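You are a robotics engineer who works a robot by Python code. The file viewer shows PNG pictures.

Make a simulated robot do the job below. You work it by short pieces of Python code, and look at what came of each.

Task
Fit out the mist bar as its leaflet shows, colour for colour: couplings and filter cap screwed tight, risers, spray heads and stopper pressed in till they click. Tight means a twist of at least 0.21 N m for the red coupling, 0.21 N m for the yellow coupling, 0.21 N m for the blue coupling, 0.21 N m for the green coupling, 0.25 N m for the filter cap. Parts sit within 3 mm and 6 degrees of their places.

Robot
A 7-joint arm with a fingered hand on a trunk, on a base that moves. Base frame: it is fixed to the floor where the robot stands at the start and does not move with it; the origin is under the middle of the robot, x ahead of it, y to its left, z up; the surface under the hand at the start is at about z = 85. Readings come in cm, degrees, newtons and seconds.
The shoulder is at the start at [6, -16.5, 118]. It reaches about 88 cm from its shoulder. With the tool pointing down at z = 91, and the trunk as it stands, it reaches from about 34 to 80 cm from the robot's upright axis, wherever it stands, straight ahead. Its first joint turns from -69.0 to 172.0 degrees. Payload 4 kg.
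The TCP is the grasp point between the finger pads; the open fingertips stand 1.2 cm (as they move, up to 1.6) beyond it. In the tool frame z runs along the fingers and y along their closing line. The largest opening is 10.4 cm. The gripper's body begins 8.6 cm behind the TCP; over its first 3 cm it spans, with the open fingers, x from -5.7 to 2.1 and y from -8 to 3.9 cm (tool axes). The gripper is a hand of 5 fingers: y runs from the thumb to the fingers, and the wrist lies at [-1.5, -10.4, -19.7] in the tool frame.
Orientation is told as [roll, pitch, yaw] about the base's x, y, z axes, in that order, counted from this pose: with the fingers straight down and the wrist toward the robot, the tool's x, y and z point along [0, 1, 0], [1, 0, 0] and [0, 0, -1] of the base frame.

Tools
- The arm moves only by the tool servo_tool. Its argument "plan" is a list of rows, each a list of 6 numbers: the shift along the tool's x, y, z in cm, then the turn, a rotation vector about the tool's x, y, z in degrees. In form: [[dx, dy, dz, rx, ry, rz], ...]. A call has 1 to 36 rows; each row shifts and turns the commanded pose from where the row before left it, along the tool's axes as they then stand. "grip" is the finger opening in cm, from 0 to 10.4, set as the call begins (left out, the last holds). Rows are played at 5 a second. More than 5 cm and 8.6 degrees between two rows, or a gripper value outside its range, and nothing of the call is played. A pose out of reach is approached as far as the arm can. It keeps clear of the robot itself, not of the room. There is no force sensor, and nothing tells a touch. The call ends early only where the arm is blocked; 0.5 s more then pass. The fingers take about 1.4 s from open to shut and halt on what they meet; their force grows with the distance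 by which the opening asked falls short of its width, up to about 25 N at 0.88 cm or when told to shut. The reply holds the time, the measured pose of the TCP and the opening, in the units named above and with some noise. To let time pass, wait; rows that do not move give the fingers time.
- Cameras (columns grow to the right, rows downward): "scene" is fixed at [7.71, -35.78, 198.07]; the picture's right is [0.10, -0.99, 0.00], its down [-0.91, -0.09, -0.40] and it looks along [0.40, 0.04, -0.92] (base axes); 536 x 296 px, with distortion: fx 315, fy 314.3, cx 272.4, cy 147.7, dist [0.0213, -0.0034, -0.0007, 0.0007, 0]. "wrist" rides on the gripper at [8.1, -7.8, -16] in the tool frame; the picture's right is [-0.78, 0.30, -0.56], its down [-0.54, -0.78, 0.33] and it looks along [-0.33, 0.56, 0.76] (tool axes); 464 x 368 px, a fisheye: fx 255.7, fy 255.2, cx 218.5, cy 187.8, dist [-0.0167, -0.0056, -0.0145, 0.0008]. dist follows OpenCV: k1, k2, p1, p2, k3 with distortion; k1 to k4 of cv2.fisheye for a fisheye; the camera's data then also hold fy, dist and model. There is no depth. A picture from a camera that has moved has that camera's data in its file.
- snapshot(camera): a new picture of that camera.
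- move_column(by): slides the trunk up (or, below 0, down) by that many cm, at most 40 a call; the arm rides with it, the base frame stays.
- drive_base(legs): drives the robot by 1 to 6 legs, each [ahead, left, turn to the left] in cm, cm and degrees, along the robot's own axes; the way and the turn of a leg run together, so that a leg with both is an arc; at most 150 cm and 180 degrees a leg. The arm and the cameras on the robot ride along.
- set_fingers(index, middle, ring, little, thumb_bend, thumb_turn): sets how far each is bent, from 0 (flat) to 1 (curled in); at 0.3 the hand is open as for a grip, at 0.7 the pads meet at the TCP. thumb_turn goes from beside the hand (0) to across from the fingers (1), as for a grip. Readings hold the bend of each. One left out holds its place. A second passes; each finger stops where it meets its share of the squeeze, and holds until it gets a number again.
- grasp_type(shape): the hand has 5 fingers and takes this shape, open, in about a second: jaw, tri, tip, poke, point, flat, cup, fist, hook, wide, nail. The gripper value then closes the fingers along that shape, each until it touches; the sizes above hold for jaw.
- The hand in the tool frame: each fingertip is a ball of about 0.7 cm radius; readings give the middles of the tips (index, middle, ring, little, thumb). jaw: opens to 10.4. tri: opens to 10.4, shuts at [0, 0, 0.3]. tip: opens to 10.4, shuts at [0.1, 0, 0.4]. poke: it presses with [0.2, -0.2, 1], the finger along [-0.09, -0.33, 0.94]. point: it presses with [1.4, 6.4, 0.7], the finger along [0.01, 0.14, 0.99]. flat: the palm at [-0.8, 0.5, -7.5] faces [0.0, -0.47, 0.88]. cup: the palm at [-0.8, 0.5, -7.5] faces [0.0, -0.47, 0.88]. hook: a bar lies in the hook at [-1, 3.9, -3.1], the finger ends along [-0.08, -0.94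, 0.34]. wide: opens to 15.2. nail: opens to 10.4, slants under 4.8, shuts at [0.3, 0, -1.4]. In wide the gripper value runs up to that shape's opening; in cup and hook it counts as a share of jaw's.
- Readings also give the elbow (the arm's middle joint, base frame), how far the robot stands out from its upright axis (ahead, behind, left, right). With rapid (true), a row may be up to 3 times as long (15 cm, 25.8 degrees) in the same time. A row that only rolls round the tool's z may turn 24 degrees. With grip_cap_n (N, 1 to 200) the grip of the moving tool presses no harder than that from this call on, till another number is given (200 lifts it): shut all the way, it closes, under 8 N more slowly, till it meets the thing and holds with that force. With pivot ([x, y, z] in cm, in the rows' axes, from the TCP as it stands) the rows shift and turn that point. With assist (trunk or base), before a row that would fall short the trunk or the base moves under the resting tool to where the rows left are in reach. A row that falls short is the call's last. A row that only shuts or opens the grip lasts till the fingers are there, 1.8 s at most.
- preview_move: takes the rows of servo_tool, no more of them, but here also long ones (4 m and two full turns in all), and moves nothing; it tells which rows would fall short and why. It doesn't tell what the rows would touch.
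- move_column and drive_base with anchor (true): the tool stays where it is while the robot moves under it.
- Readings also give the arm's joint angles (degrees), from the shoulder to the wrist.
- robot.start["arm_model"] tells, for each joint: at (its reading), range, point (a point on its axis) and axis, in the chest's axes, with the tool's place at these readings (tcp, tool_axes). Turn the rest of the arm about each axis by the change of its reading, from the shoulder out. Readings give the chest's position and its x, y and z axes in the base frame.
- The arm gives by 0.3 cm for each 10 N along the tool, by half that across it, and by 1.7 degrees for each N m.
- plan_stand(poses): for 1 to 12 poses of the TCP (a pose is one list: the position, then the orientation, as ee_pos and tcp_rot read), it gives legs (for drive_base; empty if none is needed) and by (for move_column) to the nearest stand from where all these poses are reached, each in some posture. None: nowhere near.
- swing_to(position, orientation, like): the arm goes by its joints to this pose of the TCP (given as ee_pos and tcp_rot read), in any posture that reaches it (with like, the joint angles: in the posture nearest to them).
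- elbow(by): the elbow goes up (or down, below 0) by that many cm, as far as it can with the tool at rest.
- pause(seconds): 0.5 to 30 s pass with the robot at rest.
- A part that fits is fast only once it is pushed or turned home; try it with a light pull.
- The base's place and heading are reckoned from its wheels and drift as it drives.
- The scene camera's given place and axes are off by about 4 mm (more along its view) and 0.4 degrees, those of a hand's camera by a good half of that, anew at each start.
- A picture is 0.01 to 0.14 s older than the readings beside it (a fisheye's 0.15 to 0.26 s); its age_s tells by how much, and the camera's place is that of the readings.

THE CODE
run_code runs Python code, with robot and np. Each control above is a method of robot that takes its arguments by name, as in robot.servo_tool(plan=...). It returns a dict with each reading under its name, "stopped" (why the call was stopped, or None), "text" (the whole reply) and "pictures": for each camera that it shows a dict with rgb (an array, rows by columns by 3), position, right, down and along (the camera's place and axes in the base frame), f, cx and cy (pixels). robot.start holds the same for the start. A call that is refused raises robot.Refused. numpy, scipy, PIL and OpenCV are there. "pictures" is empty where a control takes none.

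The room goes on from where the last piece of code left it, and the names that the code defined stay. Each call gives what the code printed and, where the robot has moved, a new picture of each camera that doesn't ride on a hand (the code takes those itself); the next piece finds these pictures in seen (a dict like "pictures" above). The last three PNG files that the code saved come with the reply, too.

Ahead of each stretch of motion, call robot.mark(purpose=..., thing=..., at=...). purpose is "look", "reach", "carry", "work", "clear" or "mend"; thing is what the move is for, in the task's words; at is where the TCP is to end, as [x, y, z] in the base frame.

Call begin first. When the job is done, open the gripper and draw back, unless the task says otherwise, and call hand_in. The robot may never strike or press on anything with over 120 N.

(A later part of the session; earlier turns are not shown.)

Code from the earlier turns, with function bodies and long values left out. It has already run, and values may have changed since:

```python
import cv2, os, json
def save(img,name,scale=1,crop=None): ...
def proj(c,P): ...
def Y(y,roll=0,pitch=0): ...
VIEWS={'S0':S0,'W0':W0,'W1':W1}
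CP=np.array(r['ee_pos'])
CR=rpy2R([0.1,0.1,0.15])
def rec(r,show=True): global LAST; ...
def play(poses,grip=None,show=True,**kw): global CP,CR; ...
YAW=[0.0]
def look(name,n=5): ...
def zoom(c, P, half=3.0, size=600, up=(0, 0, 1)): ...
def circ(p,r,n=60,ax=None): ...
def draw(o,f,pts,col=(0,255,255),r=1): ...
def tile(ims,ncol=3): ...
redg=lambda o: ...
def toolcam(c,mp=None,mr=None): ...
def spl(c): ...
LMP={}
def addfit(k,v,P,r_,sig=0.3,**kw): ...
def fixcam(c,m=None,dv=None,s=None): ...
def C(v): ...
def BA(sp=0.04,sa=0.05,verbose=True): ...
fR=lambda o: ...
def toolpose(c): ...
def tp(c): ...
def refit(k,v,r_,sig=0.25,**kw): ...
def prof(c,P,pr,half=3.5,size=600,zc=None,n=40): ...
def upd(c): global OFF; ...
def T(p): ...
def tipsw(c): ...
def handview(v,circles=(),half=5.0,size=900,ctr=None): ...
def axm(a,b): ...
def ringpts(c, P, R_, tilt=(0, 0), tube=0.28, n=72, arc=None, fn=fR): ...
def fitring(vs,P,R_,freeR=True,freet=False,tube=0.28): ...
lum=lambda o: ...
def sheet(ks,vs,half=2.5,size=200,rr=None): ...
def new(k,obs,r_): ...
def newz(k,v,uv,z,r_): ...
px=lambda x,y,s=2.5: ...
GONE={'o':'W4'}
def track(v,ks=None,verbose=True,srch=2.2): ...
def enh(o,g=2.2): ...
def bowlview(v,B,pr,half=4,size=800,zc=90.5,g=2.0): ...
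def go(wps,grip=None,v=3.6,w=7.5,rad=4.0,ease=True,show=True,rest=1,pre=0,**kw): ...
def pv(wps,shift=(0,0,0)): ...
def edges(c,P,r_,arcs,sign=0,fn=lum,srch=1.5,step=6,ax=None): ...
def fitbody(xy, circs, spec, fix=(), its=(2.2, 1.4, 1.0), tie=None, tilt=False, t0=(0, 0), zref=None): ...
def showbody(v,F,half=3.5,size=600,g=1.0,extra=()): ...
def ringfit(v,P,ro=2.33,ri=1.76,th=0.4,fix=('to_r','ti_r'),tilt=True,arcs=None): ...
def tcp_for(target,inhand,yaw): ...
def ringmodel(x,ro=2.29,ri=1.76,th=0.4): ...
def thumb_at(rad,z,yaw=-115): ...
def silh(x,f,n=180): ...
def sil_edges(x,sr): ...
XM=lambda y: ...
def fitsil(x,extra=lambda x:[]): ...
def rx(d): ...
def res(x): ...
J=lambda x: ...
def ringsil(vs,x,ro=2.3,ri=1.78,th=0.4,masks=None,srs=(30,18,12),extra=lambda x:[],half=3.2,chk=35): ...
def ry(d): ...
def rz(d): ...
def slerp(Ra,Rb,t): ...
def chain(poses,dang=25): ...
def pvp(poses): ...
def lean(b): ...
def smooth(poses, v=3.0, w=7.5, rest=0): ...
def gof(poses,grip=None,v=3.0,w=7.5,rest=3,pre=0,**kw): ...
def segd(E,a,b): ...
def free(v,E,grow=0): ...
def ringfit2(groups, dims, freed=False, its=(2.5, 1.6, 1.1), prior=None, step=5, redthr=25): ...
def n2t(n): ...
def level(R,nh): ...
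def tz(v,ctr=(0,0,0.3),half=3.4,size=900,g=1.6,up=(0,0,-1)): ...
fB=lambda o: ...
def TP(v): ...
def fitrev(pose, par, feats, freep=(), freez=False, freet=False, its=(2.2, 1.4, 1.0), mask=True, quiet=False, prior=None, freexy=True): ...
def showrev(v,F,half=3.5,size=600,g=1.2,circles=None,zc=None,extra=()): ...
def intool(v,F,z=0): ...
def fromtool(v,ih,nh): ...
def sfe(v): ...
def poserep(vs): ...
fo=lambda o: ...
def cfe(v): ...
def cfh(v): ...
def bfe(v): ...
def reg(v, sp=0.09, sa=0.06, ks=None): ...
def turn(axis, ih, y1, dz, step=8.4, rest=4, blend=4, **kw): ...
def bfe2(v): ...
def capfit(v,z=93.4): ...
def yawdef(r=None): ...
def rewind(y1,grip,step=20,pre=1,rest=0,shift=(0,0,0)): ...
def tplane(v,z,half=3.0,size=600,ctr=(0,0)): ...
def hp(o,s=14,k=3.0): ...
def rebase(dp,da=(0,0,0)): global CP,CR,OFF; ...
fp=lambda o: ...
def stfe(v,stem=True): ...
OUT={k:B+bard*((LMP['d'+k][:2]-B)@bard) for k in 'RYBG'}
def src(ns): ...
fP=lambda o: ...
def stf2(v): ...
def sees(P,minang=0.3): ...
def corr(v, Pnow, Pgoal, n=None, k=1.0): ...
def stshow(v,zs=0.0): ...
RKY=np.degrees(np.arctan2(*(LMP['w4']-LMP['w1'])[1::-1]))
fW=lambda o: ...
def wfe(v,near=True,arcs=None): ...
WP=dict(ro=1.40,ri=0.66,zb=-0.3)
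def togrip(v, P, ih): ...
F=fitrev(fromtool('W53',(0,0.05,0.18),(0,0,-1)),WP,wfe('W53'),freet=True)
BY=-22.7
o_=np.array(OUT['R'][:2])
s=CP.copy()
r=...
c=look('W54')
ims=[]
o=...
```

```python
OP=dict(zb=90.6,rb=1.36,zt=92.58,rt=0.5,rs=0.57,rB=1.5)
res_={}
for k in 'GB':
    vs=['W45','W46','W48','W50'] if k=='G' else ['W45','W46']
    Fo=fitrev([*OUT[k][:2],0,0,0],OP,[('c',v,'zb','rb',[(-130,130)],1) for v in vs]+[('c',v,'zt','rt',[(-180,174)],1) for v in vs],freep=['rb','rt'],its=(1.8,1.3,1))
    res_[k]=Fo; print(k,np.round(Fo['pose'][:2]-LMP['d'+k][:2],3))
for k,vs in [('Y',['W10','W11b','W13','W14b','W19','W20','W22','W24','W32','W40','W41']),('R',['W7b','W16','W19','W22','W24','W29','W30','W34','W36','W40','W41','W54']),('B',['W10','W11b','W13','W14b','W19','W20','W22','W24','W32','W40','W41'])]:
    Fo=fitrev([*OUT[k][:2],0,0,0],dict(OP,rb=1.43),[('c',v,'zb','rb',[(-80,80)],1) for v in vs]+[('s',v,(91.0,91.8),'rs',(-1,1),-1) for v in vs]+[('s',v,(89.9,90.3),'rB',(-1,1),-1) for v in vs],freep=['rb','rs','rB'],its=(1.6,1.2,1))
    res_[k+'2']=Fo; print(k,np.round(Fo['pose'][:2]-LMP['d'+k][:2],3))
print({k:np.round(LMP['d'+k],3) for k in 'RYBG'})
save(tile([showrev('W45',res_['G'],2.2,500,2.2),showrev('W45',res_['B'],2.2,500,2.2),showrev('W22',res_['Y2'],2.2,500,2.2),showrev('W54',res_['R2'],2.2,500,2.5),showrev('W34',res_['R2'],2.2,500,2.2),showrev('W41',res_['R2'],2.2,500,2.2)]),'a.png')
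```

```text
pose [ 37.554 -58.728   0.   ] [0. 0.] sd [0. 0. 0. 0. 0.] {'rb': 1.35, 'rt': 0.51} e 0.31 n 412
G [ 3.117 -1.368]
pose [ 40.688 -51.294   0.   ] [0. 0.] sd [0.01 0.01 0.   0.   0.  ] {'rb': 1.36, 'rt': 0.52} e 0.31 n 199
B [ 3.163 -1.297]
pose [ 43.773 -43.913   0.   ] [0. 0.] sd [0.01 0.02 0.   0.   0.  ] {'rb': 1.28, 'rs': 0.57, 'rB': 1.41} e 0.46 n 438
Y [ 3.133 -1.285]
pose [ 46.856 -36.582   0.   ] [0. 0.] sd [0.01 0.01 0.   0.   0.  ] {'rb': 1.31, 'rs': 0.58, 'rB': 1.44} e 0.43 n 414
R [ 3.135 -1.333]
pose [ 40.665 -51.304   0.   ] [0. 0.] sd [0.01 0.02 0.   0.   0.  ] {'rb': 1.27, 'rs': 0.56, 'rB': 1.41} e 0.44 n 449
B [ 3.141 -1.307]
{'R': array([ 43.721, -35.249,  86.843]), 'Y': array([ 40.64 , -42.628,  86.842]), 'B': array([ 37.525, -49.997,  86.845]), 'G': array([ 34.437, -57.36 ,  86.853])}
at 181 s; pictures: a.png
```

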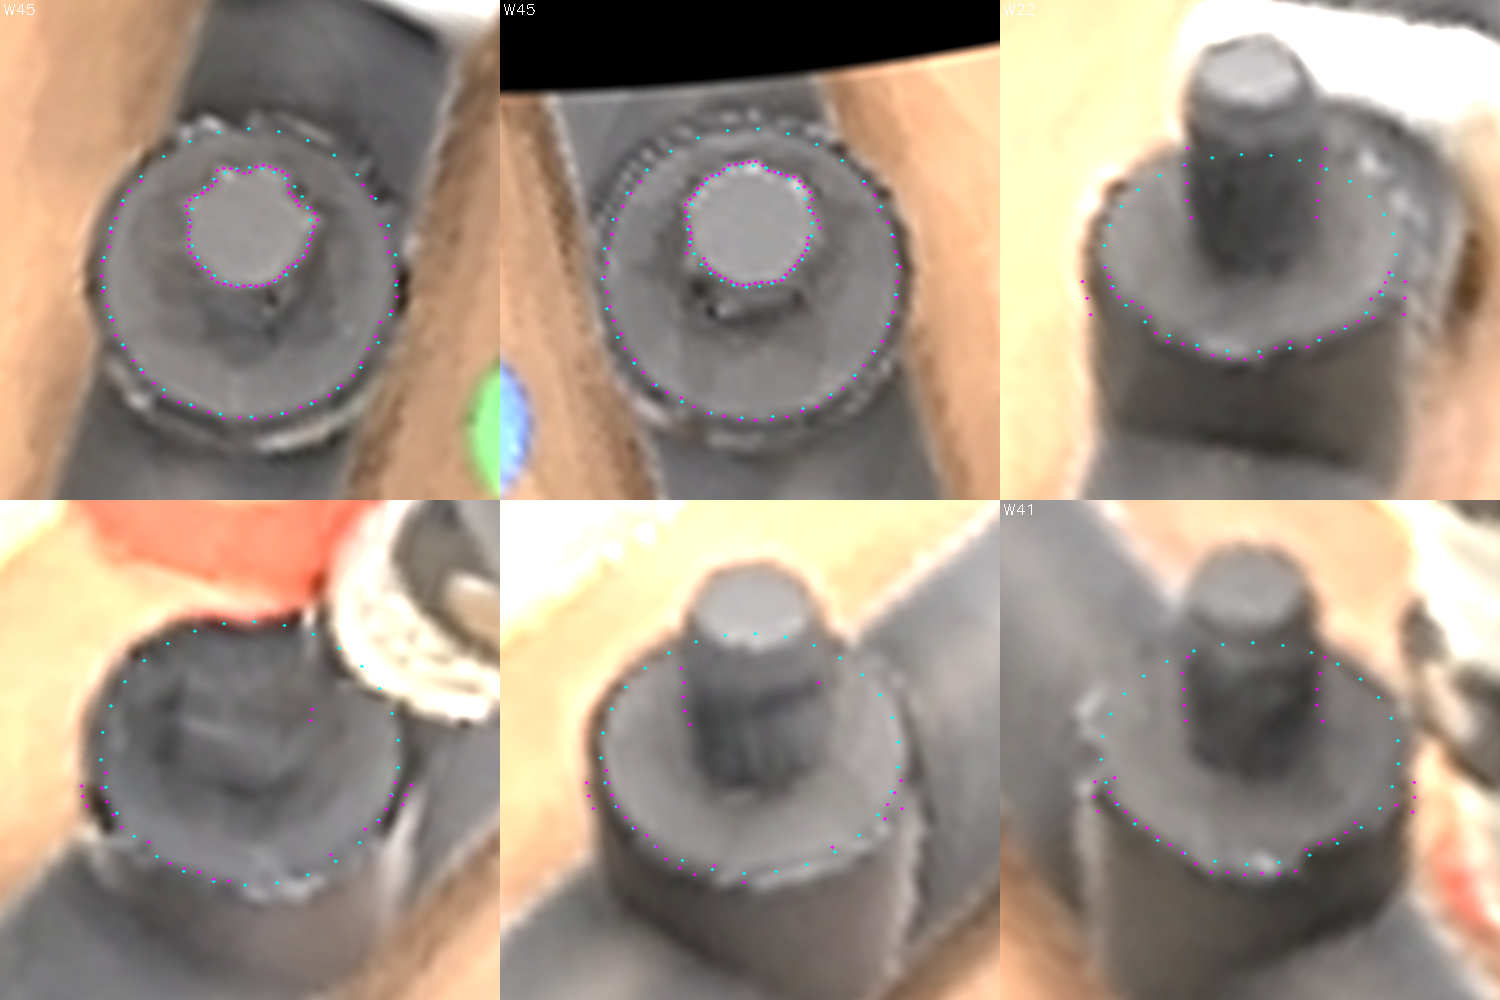

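```python
OUT={'R':np.array([46.86,-36.565]),'Y':np.array([43.77,-43.94]),'B':np.array([40.67,-51.32]),'G':np.array([37.575,-58.70])}
def maskw(v,E):
    # only the thumb and the middle finger's ball hide the washer
    c=VIEWS[v]; tc=fixcam(toolcam(c)); tp_=c['tips']; U=proj(tc,tp_); sc=255/np.linalg.norm(tp_-tc['position'],axis=1)
    ok=segd(E,U[4],np.array([238,288.]))>0.98*sc[4]
    for i in (0,1): ok&=np.linalg.norm(E-U[i],axis=1)>0.8*sc[i]
    return ok
def wfit(v,ih=(0,-0.05,0.2),nh=(0,0,-1),show=True,half=2.2):
    global free
    f0=free; free=lambda v,E,grow=0: maskw(v,E)
    try:
        fe=[('c',v,0.0,'ro',[(95,265)],1,fW),('c',v,0.0,'ri',[(-85,85)],-1,fW),('c',v,'zb','ro',[(-85,85)],1,fW),('c',v,'zb','ri',[(115,245)],-1,fW)]
        F=fitrev(fromtool(v,ih,nh),WP,fe,freet=True,its=(3,2,1.4,1.1))
    finally: free=f0
    return F
WP=dict(ro=1.40,ri=0.66,zb=-0.3)
F=wfit('W54'); print(intool('W54',F,0),np.round(np.mean(VIEWS['W54']['tips'][[0,1,4]],0),2))
ims=[tz(v,half=2.4,size=600)[0] for v in ['W53','W54']]
save(tile(ims+[showrev('W54',F,2.2,600,1.6)]),'a.png')
```

```text
pose [ 46.973 -36.778  95.198] [2.2 0.9] sd [0.01 0.01 0.   0.77 1.46] {} e 0.29 n 81
(array([-0.0923172 , -0.01247867,  0.20009403]), array([-0.03005451,  0.02991818, -0.99910041])) [-0.05  0.46  0.41]
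at 181 s; pictures: a.png
```

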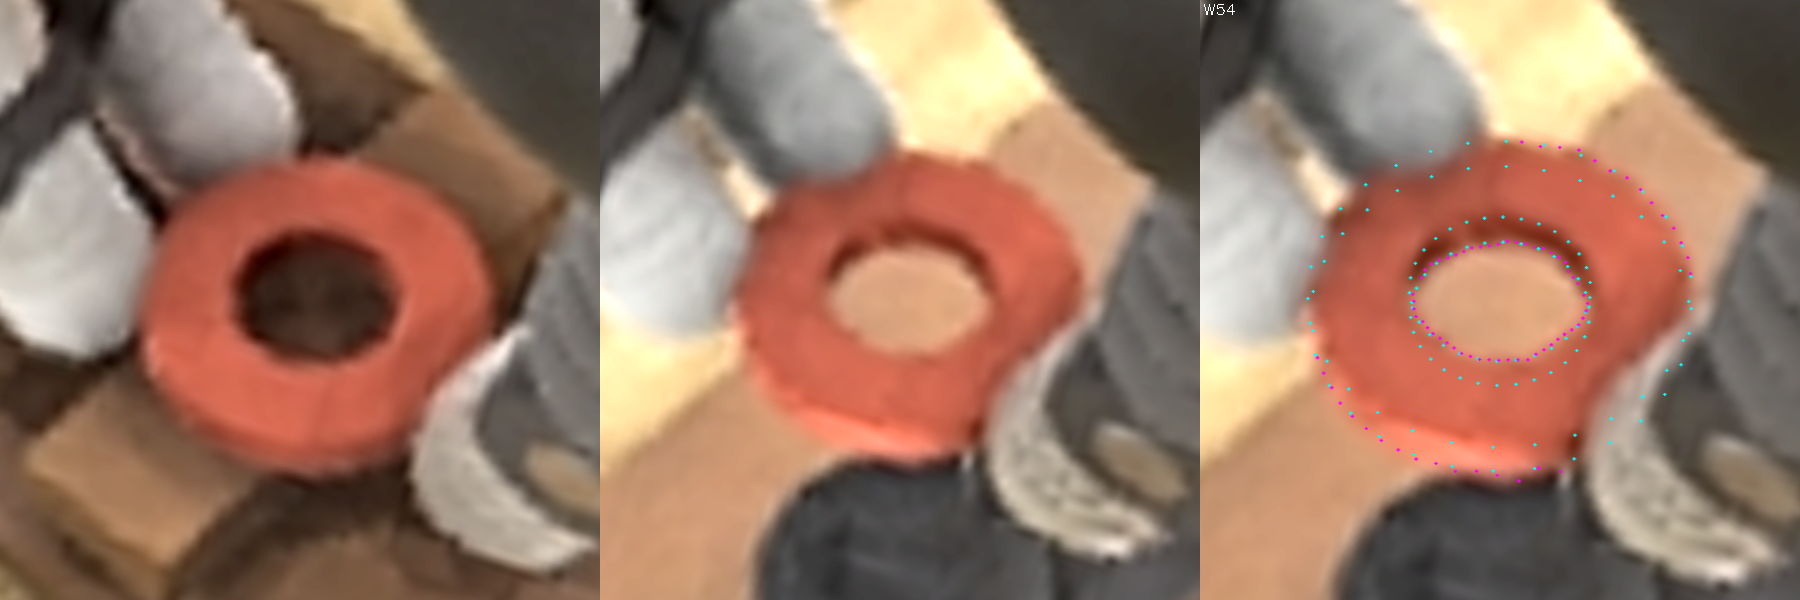

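```python
ihw,nhw=intool('W54',F,0)
p1,R1=corr('W54',F['pose'][:3],np.r_[OUT['R'],93.25],axm(*F['pose'][3:5])[:,2],0.7)
r=gof([(p1,R1)],v=0.9,rest=3)
c=look('W55'); track('W55',srch=3); reg('W55'); poserep(['W55'])
F=wfit('W55',ihw,nhw); print(intool('W55',F,0), 'off',np.round(F['pose'][:2]-OUT['R'],2))
def wshow(v,F,k,half=2.6):
    a=showrev(v,F,half,700,2.2,extra=[(np.r_[OUT[k],90.6],1.4),(np.r_[OUT[k],92.58],0.5)])
    o,f,_=zoom(C(v),F['pose'][:3]-[0,0,0.15],half,700); return np.hstack([a,enh(o,2.4)])
save(wshow('W55',F,'R'),'a.png')
```

```text
t 182.5 pos [46.69, -36.36, 93.45] rot [-1.1, -1.1, -22.5] w 2.12 stopped None | meas-cmd [-0.14 -0.02 -0.1 ] [0.1  0.05 0.19]
W55 sc1(1.0) sc2(0.9) hG(0.9) hR(0.4) cBh(0.3) dR(1.0) dY(0.8) dB(0.5) dG(0.4)
W55 true-cmd [-0.01 -0.08 -0.09] [0.09 0.04 0.23] | read-cmd [-0.14 -0.02 -0.1 ]
pose [ 46.776 -36.546  93.264] [3.8 1. ] sd [0.01 0.01 0.   1.05 1.54] {} e 0.40 n 74
(array([-0.12648628,  0.00818766,  0.20115058]), array([-0.07294555,  0.0607061 , -0.99548667])) off [-0.08  0.02]
at 183 s; pictures: scene, a.png
```

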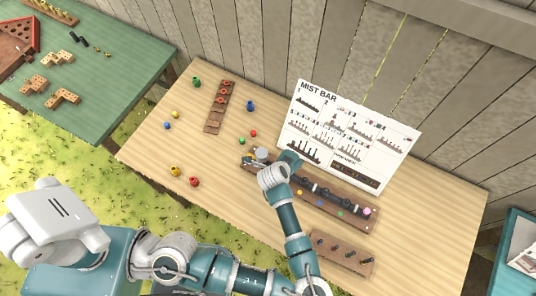

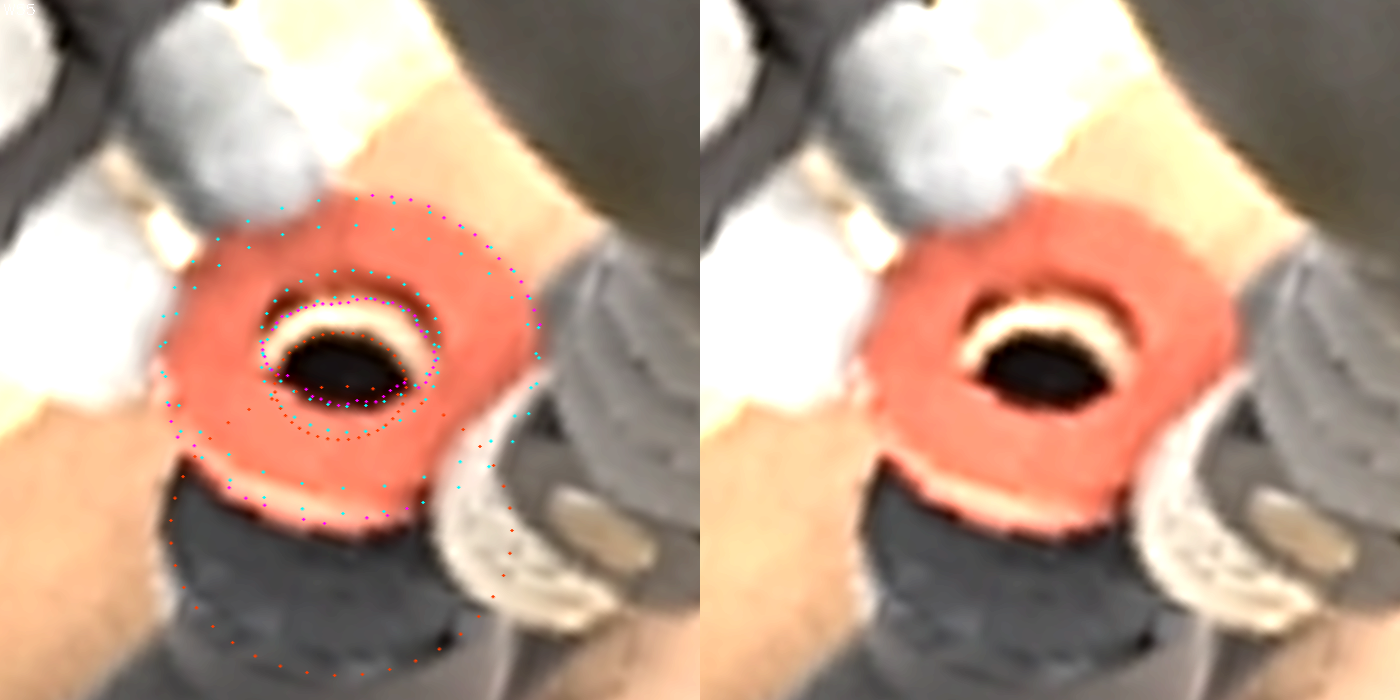

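```python
p1,R1=corr('W55',F['pose'][:3],np.r_[OUT['R'],93.15],axm(*F['pose'][3:5])[:,2],0.4)
r=play([(p1,R1),(p1+[0,0,-0.25],R1),(p1+[0,0,-0.6],R1),(p1+[0,0,-0.95],R1),(p1+[0,0,-1.2],R1)]+[(p1+[0,0,-1.2],R1)]*2)
c=look('W56'); track('W56',srch=3); reg('W56'); poserep(['W56'])
F=wfit('W56',ihw,nhw); print(intool('W56',F,0), 'off',np.round(F['pose'][:2]-OUT['R'],2))
save(wshow('W56',F,'R'),'a.png')
```

```text
t 184.0 pos [46.85, -36.42, 92.22] rot [-2.1, -2.1, -22.5] w 2.12 stopped None | meas-cmd [-0.06 -0.06 -0.01] [ 0.29 -0.08  0.16]
W56 sc1(0.6) sc2(0.5) hG(0.7) hR(0.4) dR(1.0) dY(1.0) dB(0.5) dG(0.5)
W56 true-cmd [ 0.07 -0.04 -0.1 ] [ 0.29 -0.13  0.21] | read-cmd [-0.06 -0.06 -0.01]
pose [ 46.934 -36.561  91.939] [ 0.4 -2.8] sd [0.02 0.01 0.   1.01 1.92] {} e 0.43 n 63
(array([-0.15982498,  0.01783426,  0.20368529]), array([-0.06175022, -0.00542732, -0.99807688])) off [0.07 0.  ]
at 184 s; pictures: scene, a.png
```

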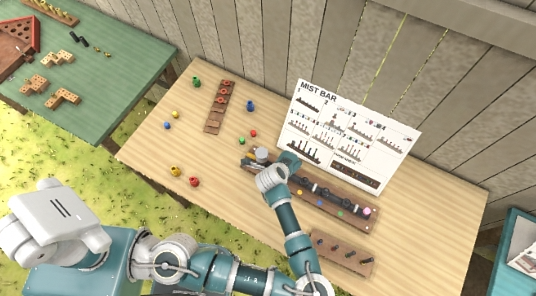

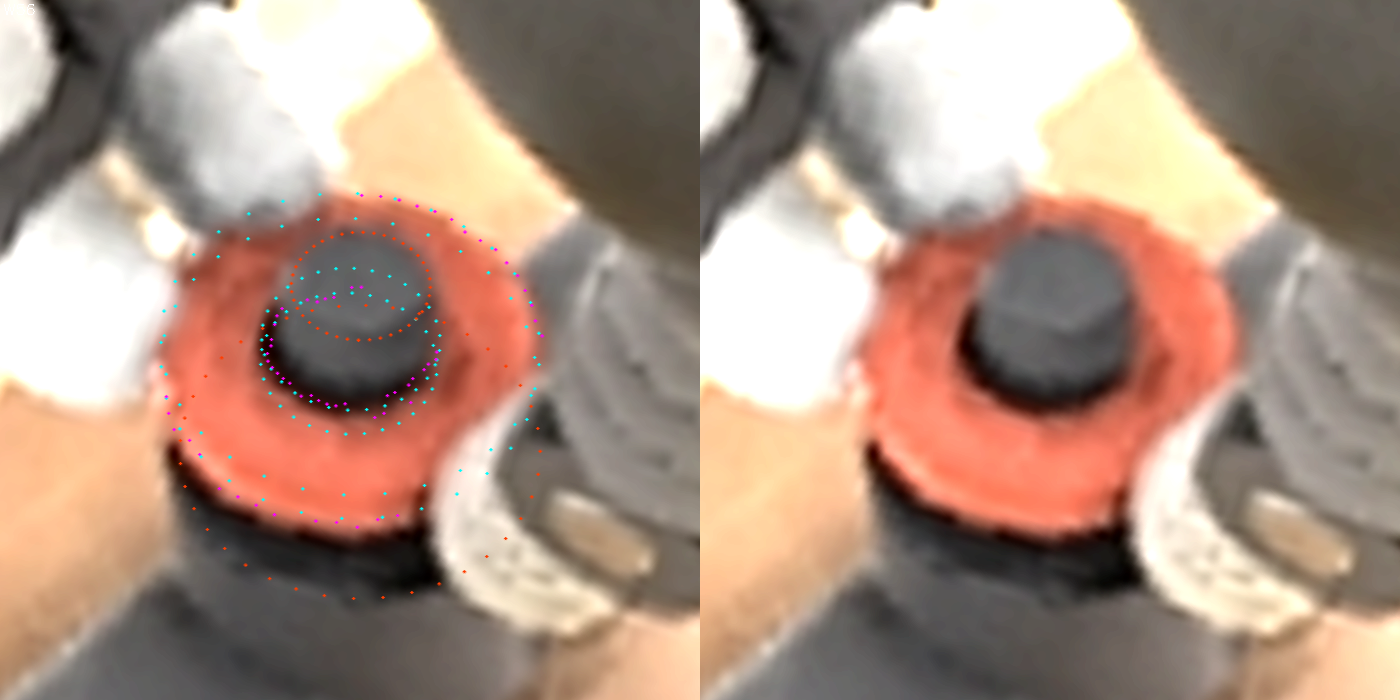

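```python
p1=CP+[-0.05,0,-0.65]
r=play([(CP+[-0.03,0,-0.35],CR),(p1,CR)])
robot.mark(purpose='clear',thing='washer',at=[float(p1[0]),float(p1[1]),95])
r=play([(p1,CR)]*4,grip=3.1)
c=look('W57'); track('W57',srch=3); reg('W57'); poserep(['W57'])
Fm=dict(pose=np.r_[OUT['R'],90.97,0,0],par=WP,feats=wfe('W57'),D=[])
save(wshow('W57',Fm,'R'),'a.png')
```

```text
t 184.8 pos [46.73, -36.43, 91.53] rot [-2.1, -2.1, -22.5] w 2.12 stopped None | meas-cmd [-0.13 -0.07 -0.05] [ 0.29 -0.08  0.16]
t 186.6 pos [46.72, -36.43, 91.54] rot [-2.1, -2.1, -22.5] w 3.07 stopped None | meas-cmd [-0.14 -0.07 -0.04] [ 0.29 -0.08  0.16]
W57 sc2(1.5) hG(0.6) hR(0.5) dR(2.0) dY(1.8) dB(1.7) dG(1.5)
W57 true-cmd [ 0.01 -0.12 -0.06] [ 0.25 -0.21  0.22] | read-cmd [-0.14 -0.07 -0.04]
at 187 s; pictures: scene, a.png
```

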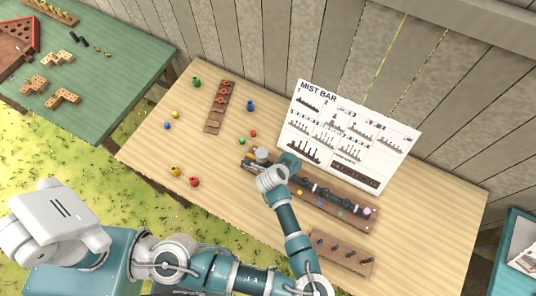

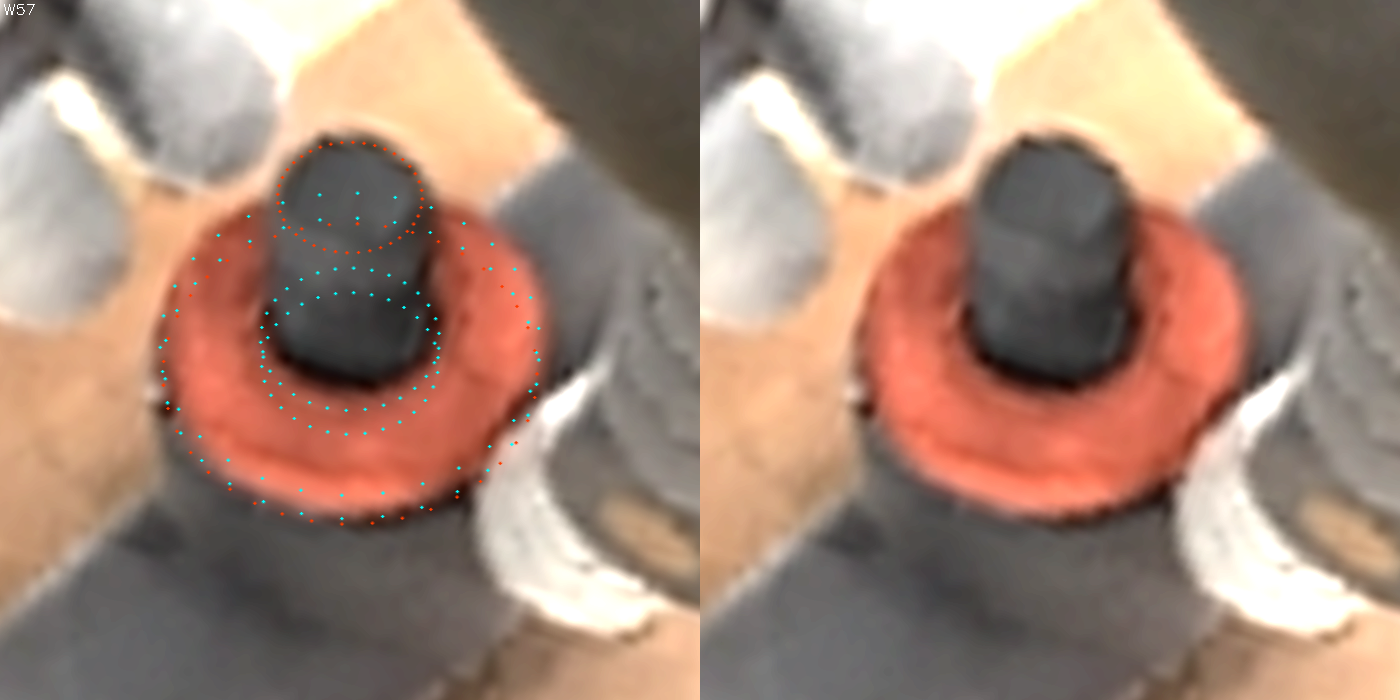

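```python
def to_washer(k,v,via,off=(0.12,0.06)):
    w=LMP[k]; robot.mark(purpose='reach',thing='washer',at=[float(w[0]),float(w[1]),86.95]); s=CP.copy()
    r=go([((s[0],s[1],via[0]),YAW[0])]+via[1:]+[((w[0]-0.8,w[1]-0.8,94.0),RKY),((w[0]+off[0]-0.1,w[1]+off[1],88.6),RKY)],rest=4,v=4.2,rad=3.5)
    c=look(v); track(v,srch=3); reg(v); poserep([v])
    F=fitrev(np.r_[w,0,0],WP,wfe(v)); print(intool(v,F,0),r['fingertips'],r['joint angles'])
    save(np.hstack([showrev(v,F,4.0,736,1.5),cv2.resize(c['rgb'],None,fx=2,fy=2,interpolation=cv2.INTER_CUBIC)]),'a.png'); return F
F=to_washer('w2','W58',[100.5,((56,-25.5,101),-16)])
```

```text
t 190.5 pos [76.27, -7.26, 88.51] rot [0.1, 0.0, -7.7] w 3.07 stopped None | meas-cmd [-0.18 -0.04 -0.09] [ 0.1  -0.01  0.04]
W58 w2(2.5) cGh(0.4)
W58 true-cmd [-0.2  -0.04 -0.26] [ 0.15 -0.15  0.02] | read-cmd [-0.18 -0.04 -0.09]
pose [76.477 -7.323 86.75 ] [0. 0.] sd [0.01 0.01 0.   0.   0.  ] {} e 0.32 n 138
(array([-0.04155802,  0.23263194,  1.59192399]), array([ 0.00297534,  0.00227572, -0.99999298])) [[0.89, 2.23, 0.36], [-0.78, 2.27, 0.4], [-2.45, -0.69, -5.53], [-3.7, -0.8, -6.18], [-0.05, -2.24, 0.26]] [93.3, 30.2, -112.7, 76.6, -119.4, 51.9, -108.8]
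at 191 s; pictures: scene, a.png
```

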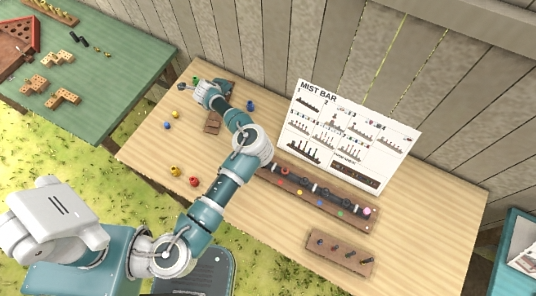

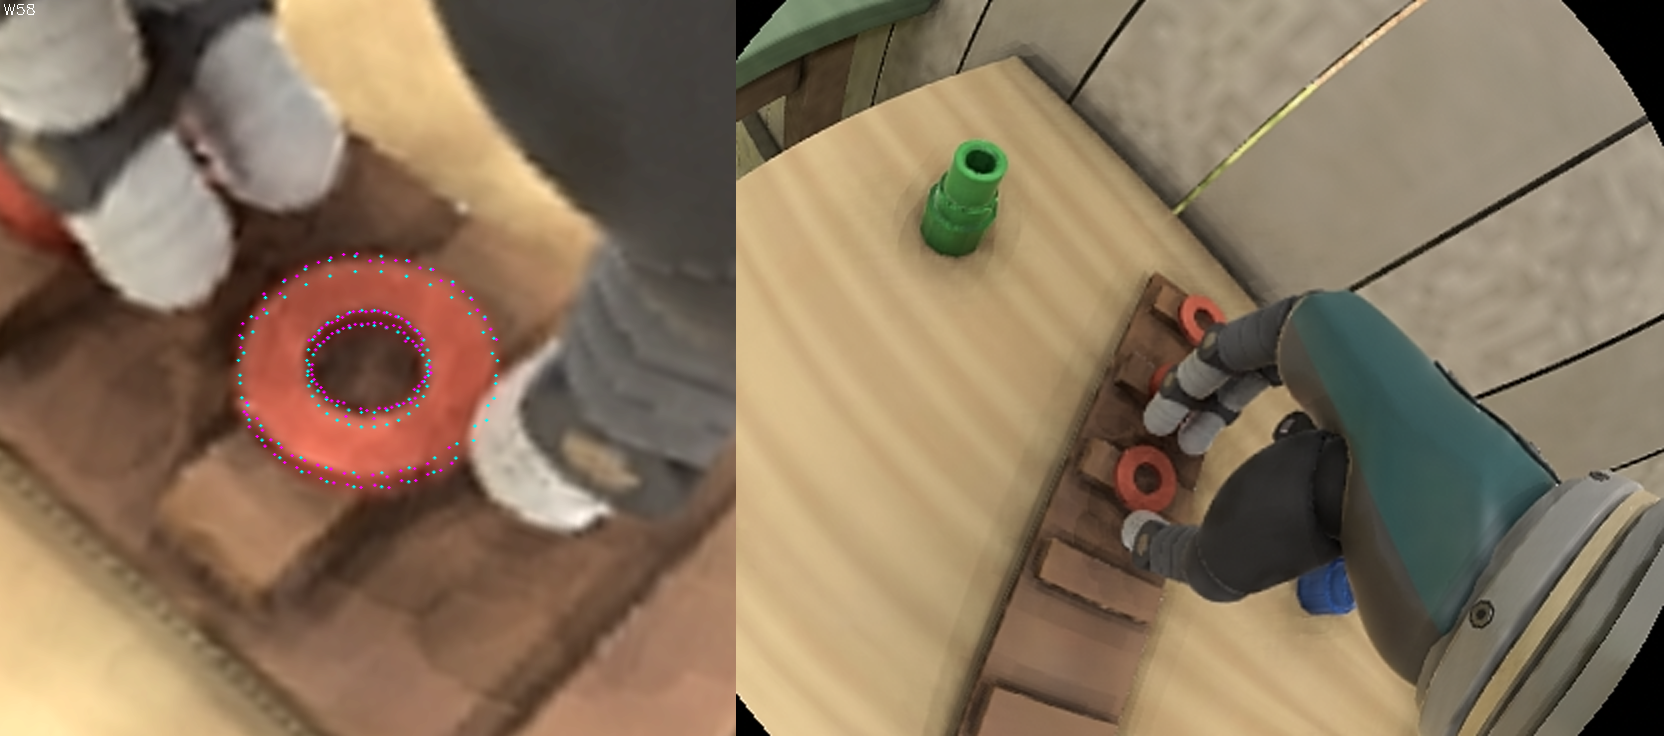

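```python
print(tp(VIEWS['W58']))
p1=togrip('W58',F['pose'][:3],(0.04,0.04,0.19)); p1[2]=87.07; print(p1)
r=gof([(p1+[0,0,0.7],CR),(p1,CR)],v=0.8,rest=2)
c=look('W59',3); print(tp(c)); track('W59',srch=3); reg('W59'); poserep(['W59']); F=fitrev(F['pose'],WP,wfe('W59')); print(intool('W59',F,0), r['fingertips'])
save(tile([tz(v,half=3,size=700)[0] for v in ['W52','W59']],2),'a.png')
```

```text
tool by camera [76.45 -7.25 88.28] [ 0.15 -0.14 -7.67] | minus cmd [ 0.   -0.04 -0.32] [ 0.13 -0.16  0.07]
[76.63270388 -7.31875189 87.07      ]
t 191.8 pos [76.6, -7.44, 87.16] rot [0.1, -0.2, -7.9] w 3.05 stopped None | meas-cmd [-0.03 -0.12  0.09] [ 0.07 -0.21 -0.16]
tool by camera [76.82 -7.38 87.12] [ 0.11 -0.34 -7.71] | minus cmd [ 0.19 -0.07  0.05] [ 0.07 -0.35  0.03]
W59 w2(3.8)
W59 true-cmd [-0.09 -0.13  0.02] [ 0.06 -0.33  0.02] | read-cmd [-0.03 -0.12  0.09]
pose [76.458 -7.305 86.75 ] [0. 0.] sd [0.01 0.01 0.   0.   0.  ] {} e 0.41 n 128
(array([ 0.13065028, -0.10093825,  0.34002528]), array([ 0.00185701,  0.00550906, -0.9999831 ])) [[0.89, 2.23, 0.36], [-0.95, 2.18, 0.39], [-2.45, -0.69, -5.53], [-3.7, -0.8, -6.18], [-0.05, -2.24, 0.26]]
at 192 s; pictures: scene, a.png
```

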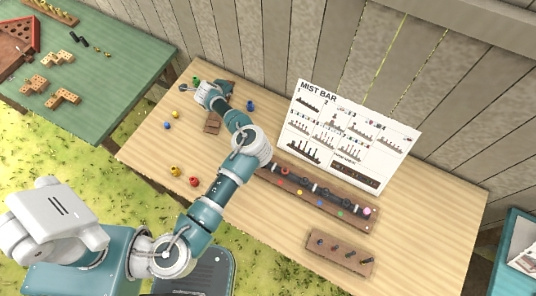

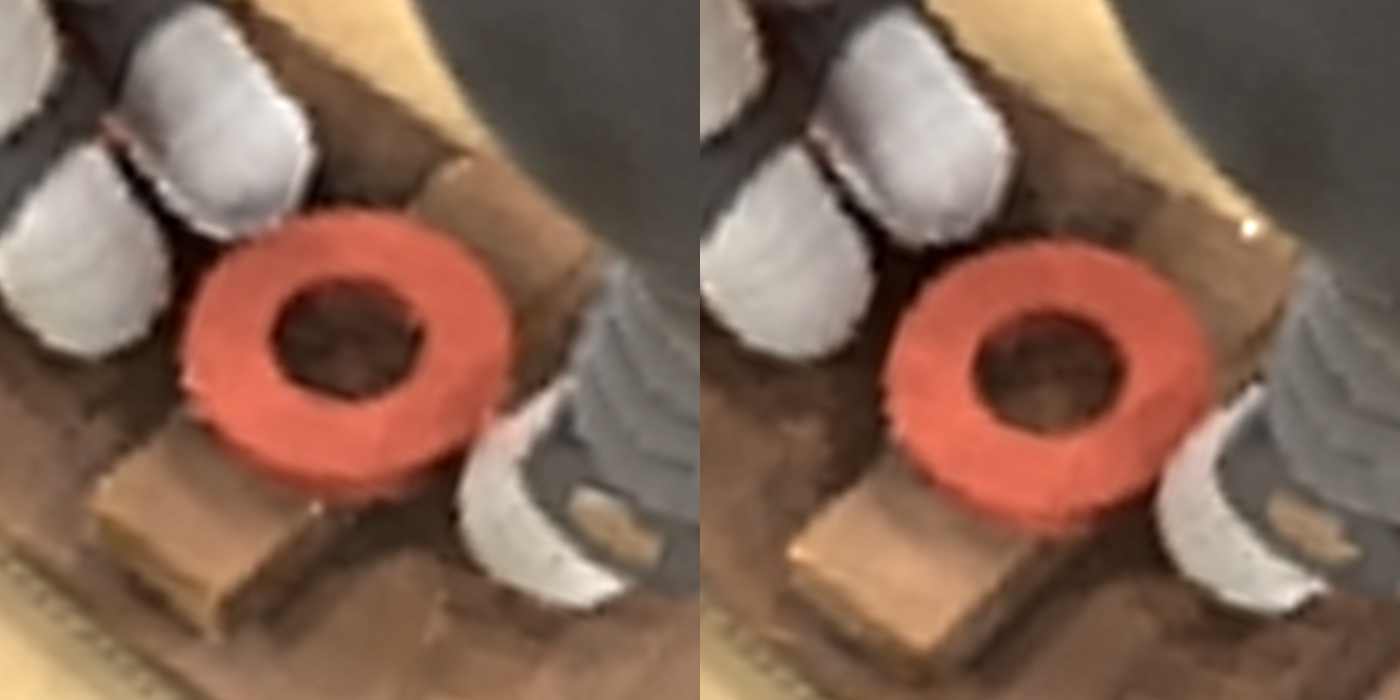

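```python
p1=CP+CR@np.array([0.13,-0.13,0.2])
r=play([(p1,CR)]*2)
c=look('W60',3); print(tp(c)); F=fitrev(fromtool('W60',(0,0,LAST['ee_pos'][2]-86.75),(0,0,-1))*[1,1,1,0,0],WP,wfe('W60')); ih=intool('W60',F,0)[0]; print(ih)
if abs(LAST['ee_pos'][2]-86.94)<0.1 and np.abs(ih[:2]).max()<0.15:
    r=play([(CP.copy(),CR)],grip=0,grip_cap_n=3)
    c=look('W61',3); F=wfit('W61'); print(intool('W61',F,0), r['fingertips'])
    save(tile([tz(v,half=3,size=600)[0] for v in ['W53','W60','W61']],3),'a.png')
```

```text
t 192.6 pos [76.59, -7.35, 86.99] rot [0.0, -0.5, -7.8] w 3.16 stopped None | meas-cmd [ 0.07 -0.18  0.12] [-0.07 -0.5  -0.06]
tool by camera [76.73 -7.33 87.13] [ 0.11 -0.54 -7.8 ] | minus cmd [ 0.21 -0.16  0.26] [ 0.04 -0.55 -0.06]
pose [76.68  -7.229 86.889] [ 0. -0.] sd [0.01 0.01 0.   0.   0.  ] {} e 0.38 n 129
[ 0.09657697 -0.06917321  0.23953014]
t 193.5 pos [76.55, -7.23, 87.06] rot [0.1, -0.2, -7.8] w 2.37 stopped None | meas-cmd [ 0.03 -0.06  0.19] [ 0.07 -0.21 -0.06]
pose [76.862 -7.377 86.699] [0.2 0.4] sd [0.01 0.01 0.   1.26 1.67] {} e 0.47 n 83
(array([-0.05396656,  0.14676603,  0.20083969]), array([-0.00148306,  0.01166705, -0.99993084])) [[0.8, 1.92, 0.33], [-0.93, 1.94, 0.33], [-2.44, -0.62, -5.67], [-3.47, -0.79, -6.34], [0.01, -1.87, 0.26]]
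at 194 s; pictures: scene, a.png
```

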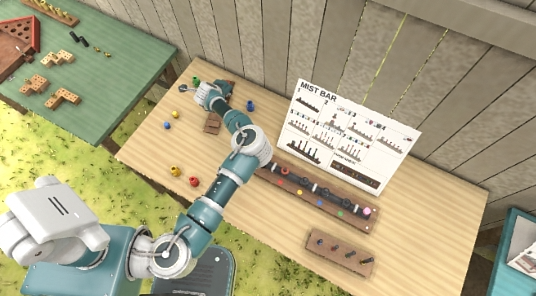

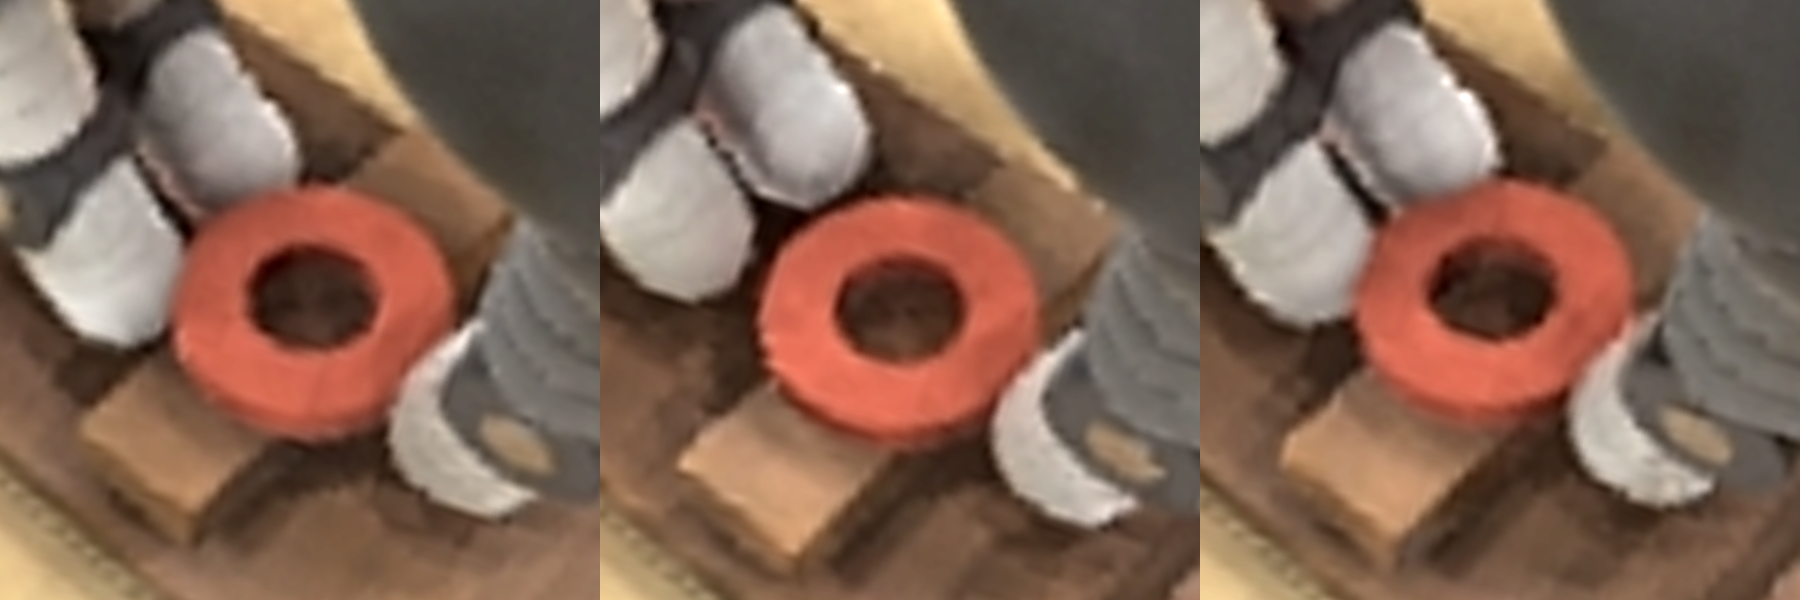

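```python
def carry_washer(k,v,ih,via,off=(0.05,-0.1,-0.1)):
    o_=OUT[k]; robot.mark(purpose='carry',thing='washer',at=[float(o_[0]),float(o_[1]),91.5]); s=CP.copy()
    e=np.r_[o_,93.75]-Y(BY)@np.array(ih)-np.array(off)
    r=go([((s[0]-0.0,s[1],93.0),RKY)]+via+[((e[0]+0.7,e[1]+1.4,99.0),BY),(e,BY)],rest=4,v=4.0,rad=3.5)
    c=look(v); track(v,srch=3); reg(v); poserep([v]); print(r['fingertips'])
    F=wfit(v,ih); print(intool(v,F,0),'off',np.round(F['pose'][:2]-o_,2))
    save(wshow(v,F,k,3.0),'a.png'); return F
GONE['w2']='W59'
F=carry_washer('Y','W62',(-0.07,0.1,0.2),[((56,-26,101.5),-16)])
```

```text
t 198.2 pos [43.67, -44.01, 93.99] rot [-0.2, -0.1, -22.5] w 2.28 stopped None | meas-cmd [ 0.02 -0.27 -0.06] [-0.22 -0.02  0.2 ]
W62 sc1(2.3) hR(0.7) dR(1.2) dY(1.4) dB(1.3) dG(1.0)
W62 true-cmd [ 0.14 -0.27 -0.12] [-0.11 -0.04  0.21] | read-cmd [ 0.02 -0.27 -0.06]
[[0.77, 1.85, 0.34], [-0.93, 1.94, 0.33], [-2.56, -0.65, -6.1], [-3.6, -0.71, -6.56], [0.01, -1.87, 0.26]]
pose [ 43.951 -44.079  93.734] [0.4 2.3] sd [0.01 0.01 0.   0.96 1.48] {} e 0.28 n 74
(array([-0.01055922,  0.17209801,  0.20001095]), array([ 0.00791136,  0.04147672, -0.99910815])) off [ 0.18 -0.14]
at 198 s; pictures: scene, a.png
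```

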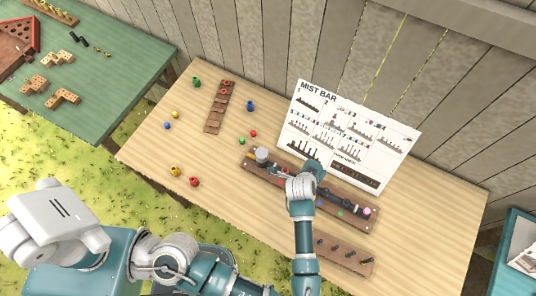

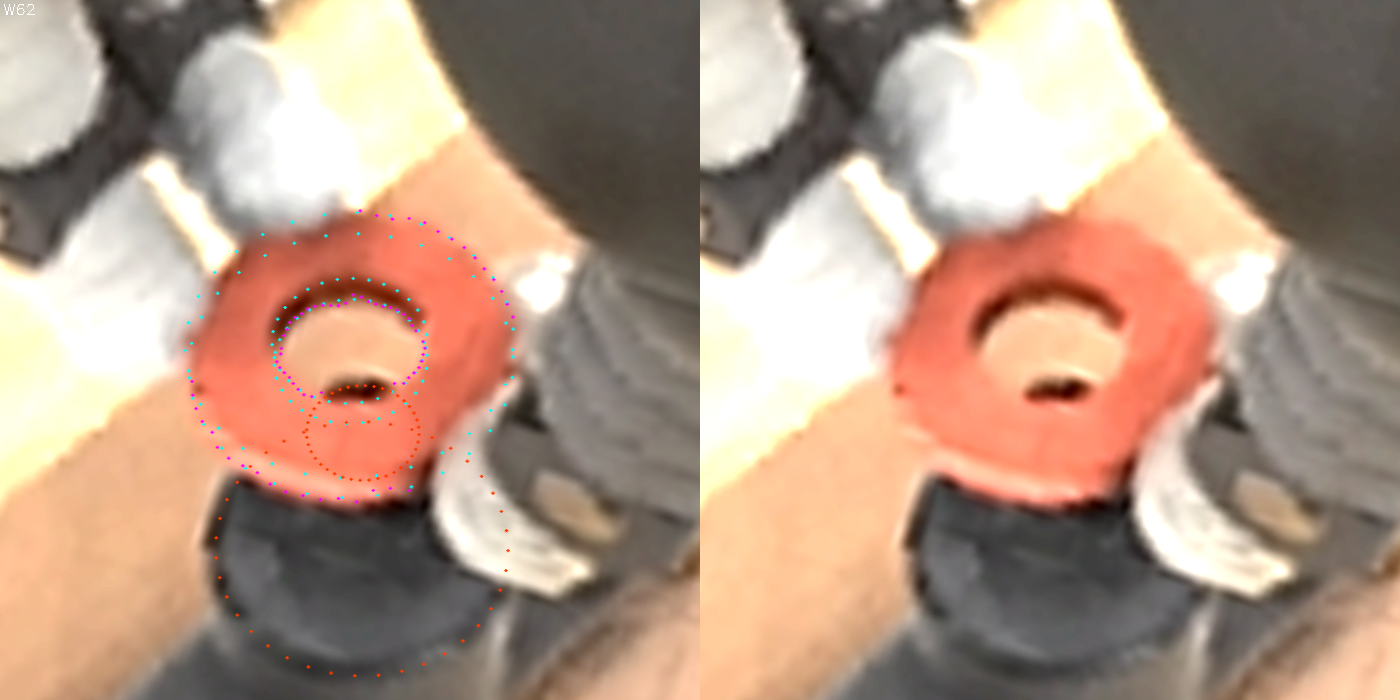

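```python
def w_near(k,v0,F,v):
    ihw,nhw=intool(v0,F,0)
    p1,R1=corr(v0,F['pose'][:3],np.r_[OUT[k],93.15],axm(*F['pose'][3:5])[:,2],0.5)
    r=play([(p1+[0,0,0.3],R1)]+[(p1,R1)]*4)
    c=look(v); track(v,srch=3); reg(v); poserep([v])
    F=wfit(v,ihw,nhw); print(intool(v,F,0), 'off',np.round(F['pose'][:2]-OUT[k],2))
    save(wshow(v,F,k),'a.png'); return F
F=w_near('Y','W62',F,'W63')
```

```text
t 199.3 pos [43.52, -43.76, 93.44] rot [0.4, -0.9, -22.5] w 2.28 stopped None | meas-cmd [ 0.05 -0.16 -0.02] [0.21 0.18 0.21]
W63 sc1(2.7) hR(0.2) dR(0.7) dY(1.0) dB(0.9) dG(0.8)
W63 true-cmd [ 0.19 -0.19 -0.13] [0.25 0.13 0.27] | read-cmd [ 0.05 -0.16 -0.02]
pose [ 43.853 -43.921  93.137] [3.7 4.7] sd [0.01 0.01 0.   0.9  1.31] {} e 0.24 n 73
(array([-0.0451429 ,  0.22904293,  0.2006658 ]), array([-0.02114449,  0.11588548, -0.99303749])) off [0.08 0.02]
at 199 s; pictures: scene, a.png
```

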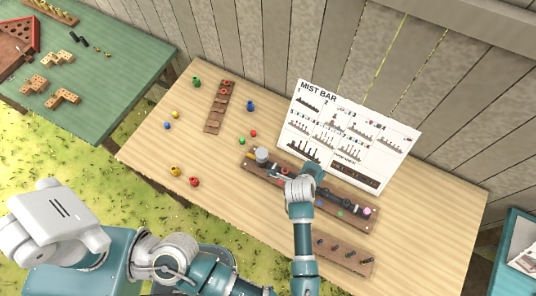

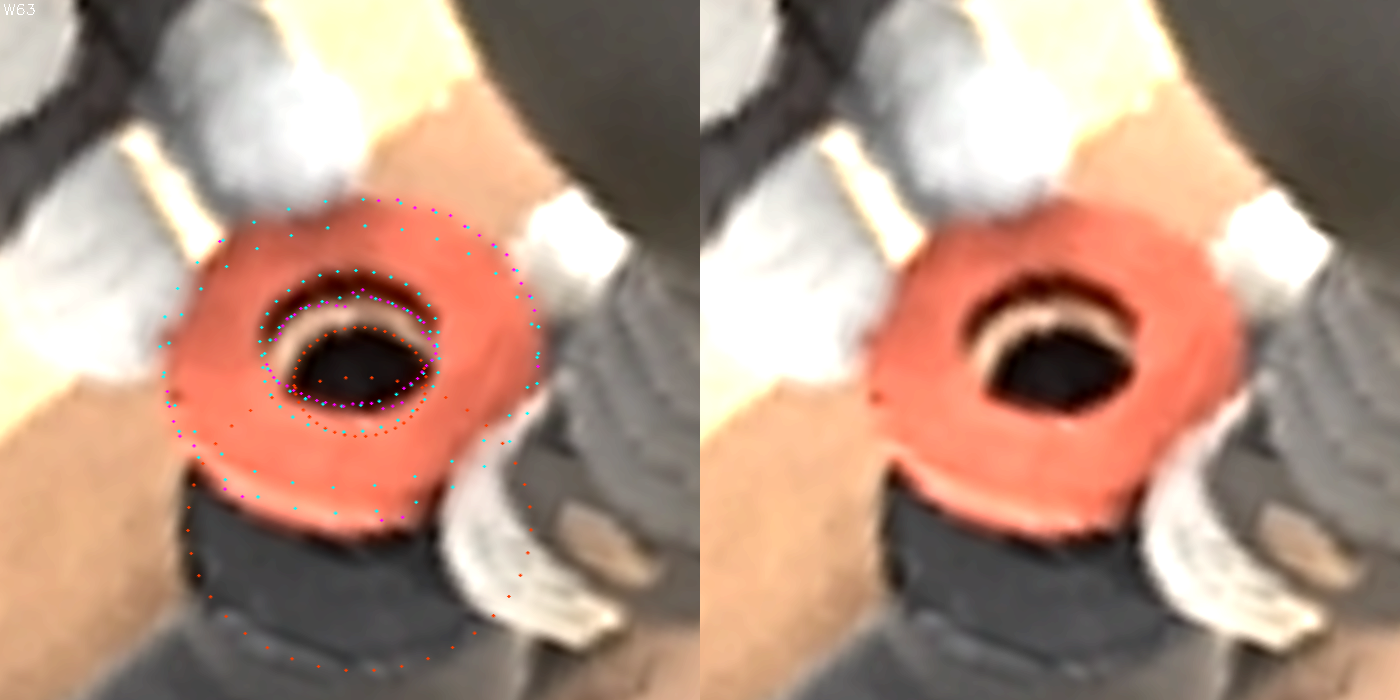

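```python
def w_down(k,v0,F,v,kk=0.3):
    ihw,nhw=intool(v0,F,0)
    p1,R1=corr(v0,F['pose'][:3],np.r_[OUT[k],93.05],axm(*F['pose'][3:5])[:,2],kk)
    r=play([(p1,R1)]+[(p1+[0,0,-d],R1) for d in (0.22,0.55,0.95,1.4,1.72,1.72,1.72)])
    c=look(v); track(v,srch=3); reg(v); poserep([v])
    F=wfit(v,ihw,nhw); print(intool(v,F,0), 'off',np.round(F['pose'][:2]-OUT[k],2))
    save(wshow(v,F,k),'a.png'); return F
F=w_down('Y','W63',F,'W64')
```

```text
t 201.3 pos [43.45, -43.83, 91.62] rot [-0.3, -3.1, -22.5] w 2.24 stopped None | meas-cmd [ 0.07 -0.22 -0.03] [-0.16 -0.18  0.18]
W64 dR(0.7) dY(0.9) dB(0.6) dG(0.5) sc4(0.5)
W64 true-cmd [ 0.14 -0.11 -0.01] [ 0.   -0.16  0.19] | read-cmd [ 0.07 -0.22 -0.03]
pose [ 43.786 -44.001  91.449] [-0.2 -0.3] sd [0.02 0.01 0.   1.56 2.34] {} e 0.46 n 57
(array([-0.1532967 ,  0.34044513,  0.20682546]), array([-0.00214262,  0.04654478, -0.99891391])) off [ 0.02 -0.06]
at 201 s; pictures: scene, a.png
```

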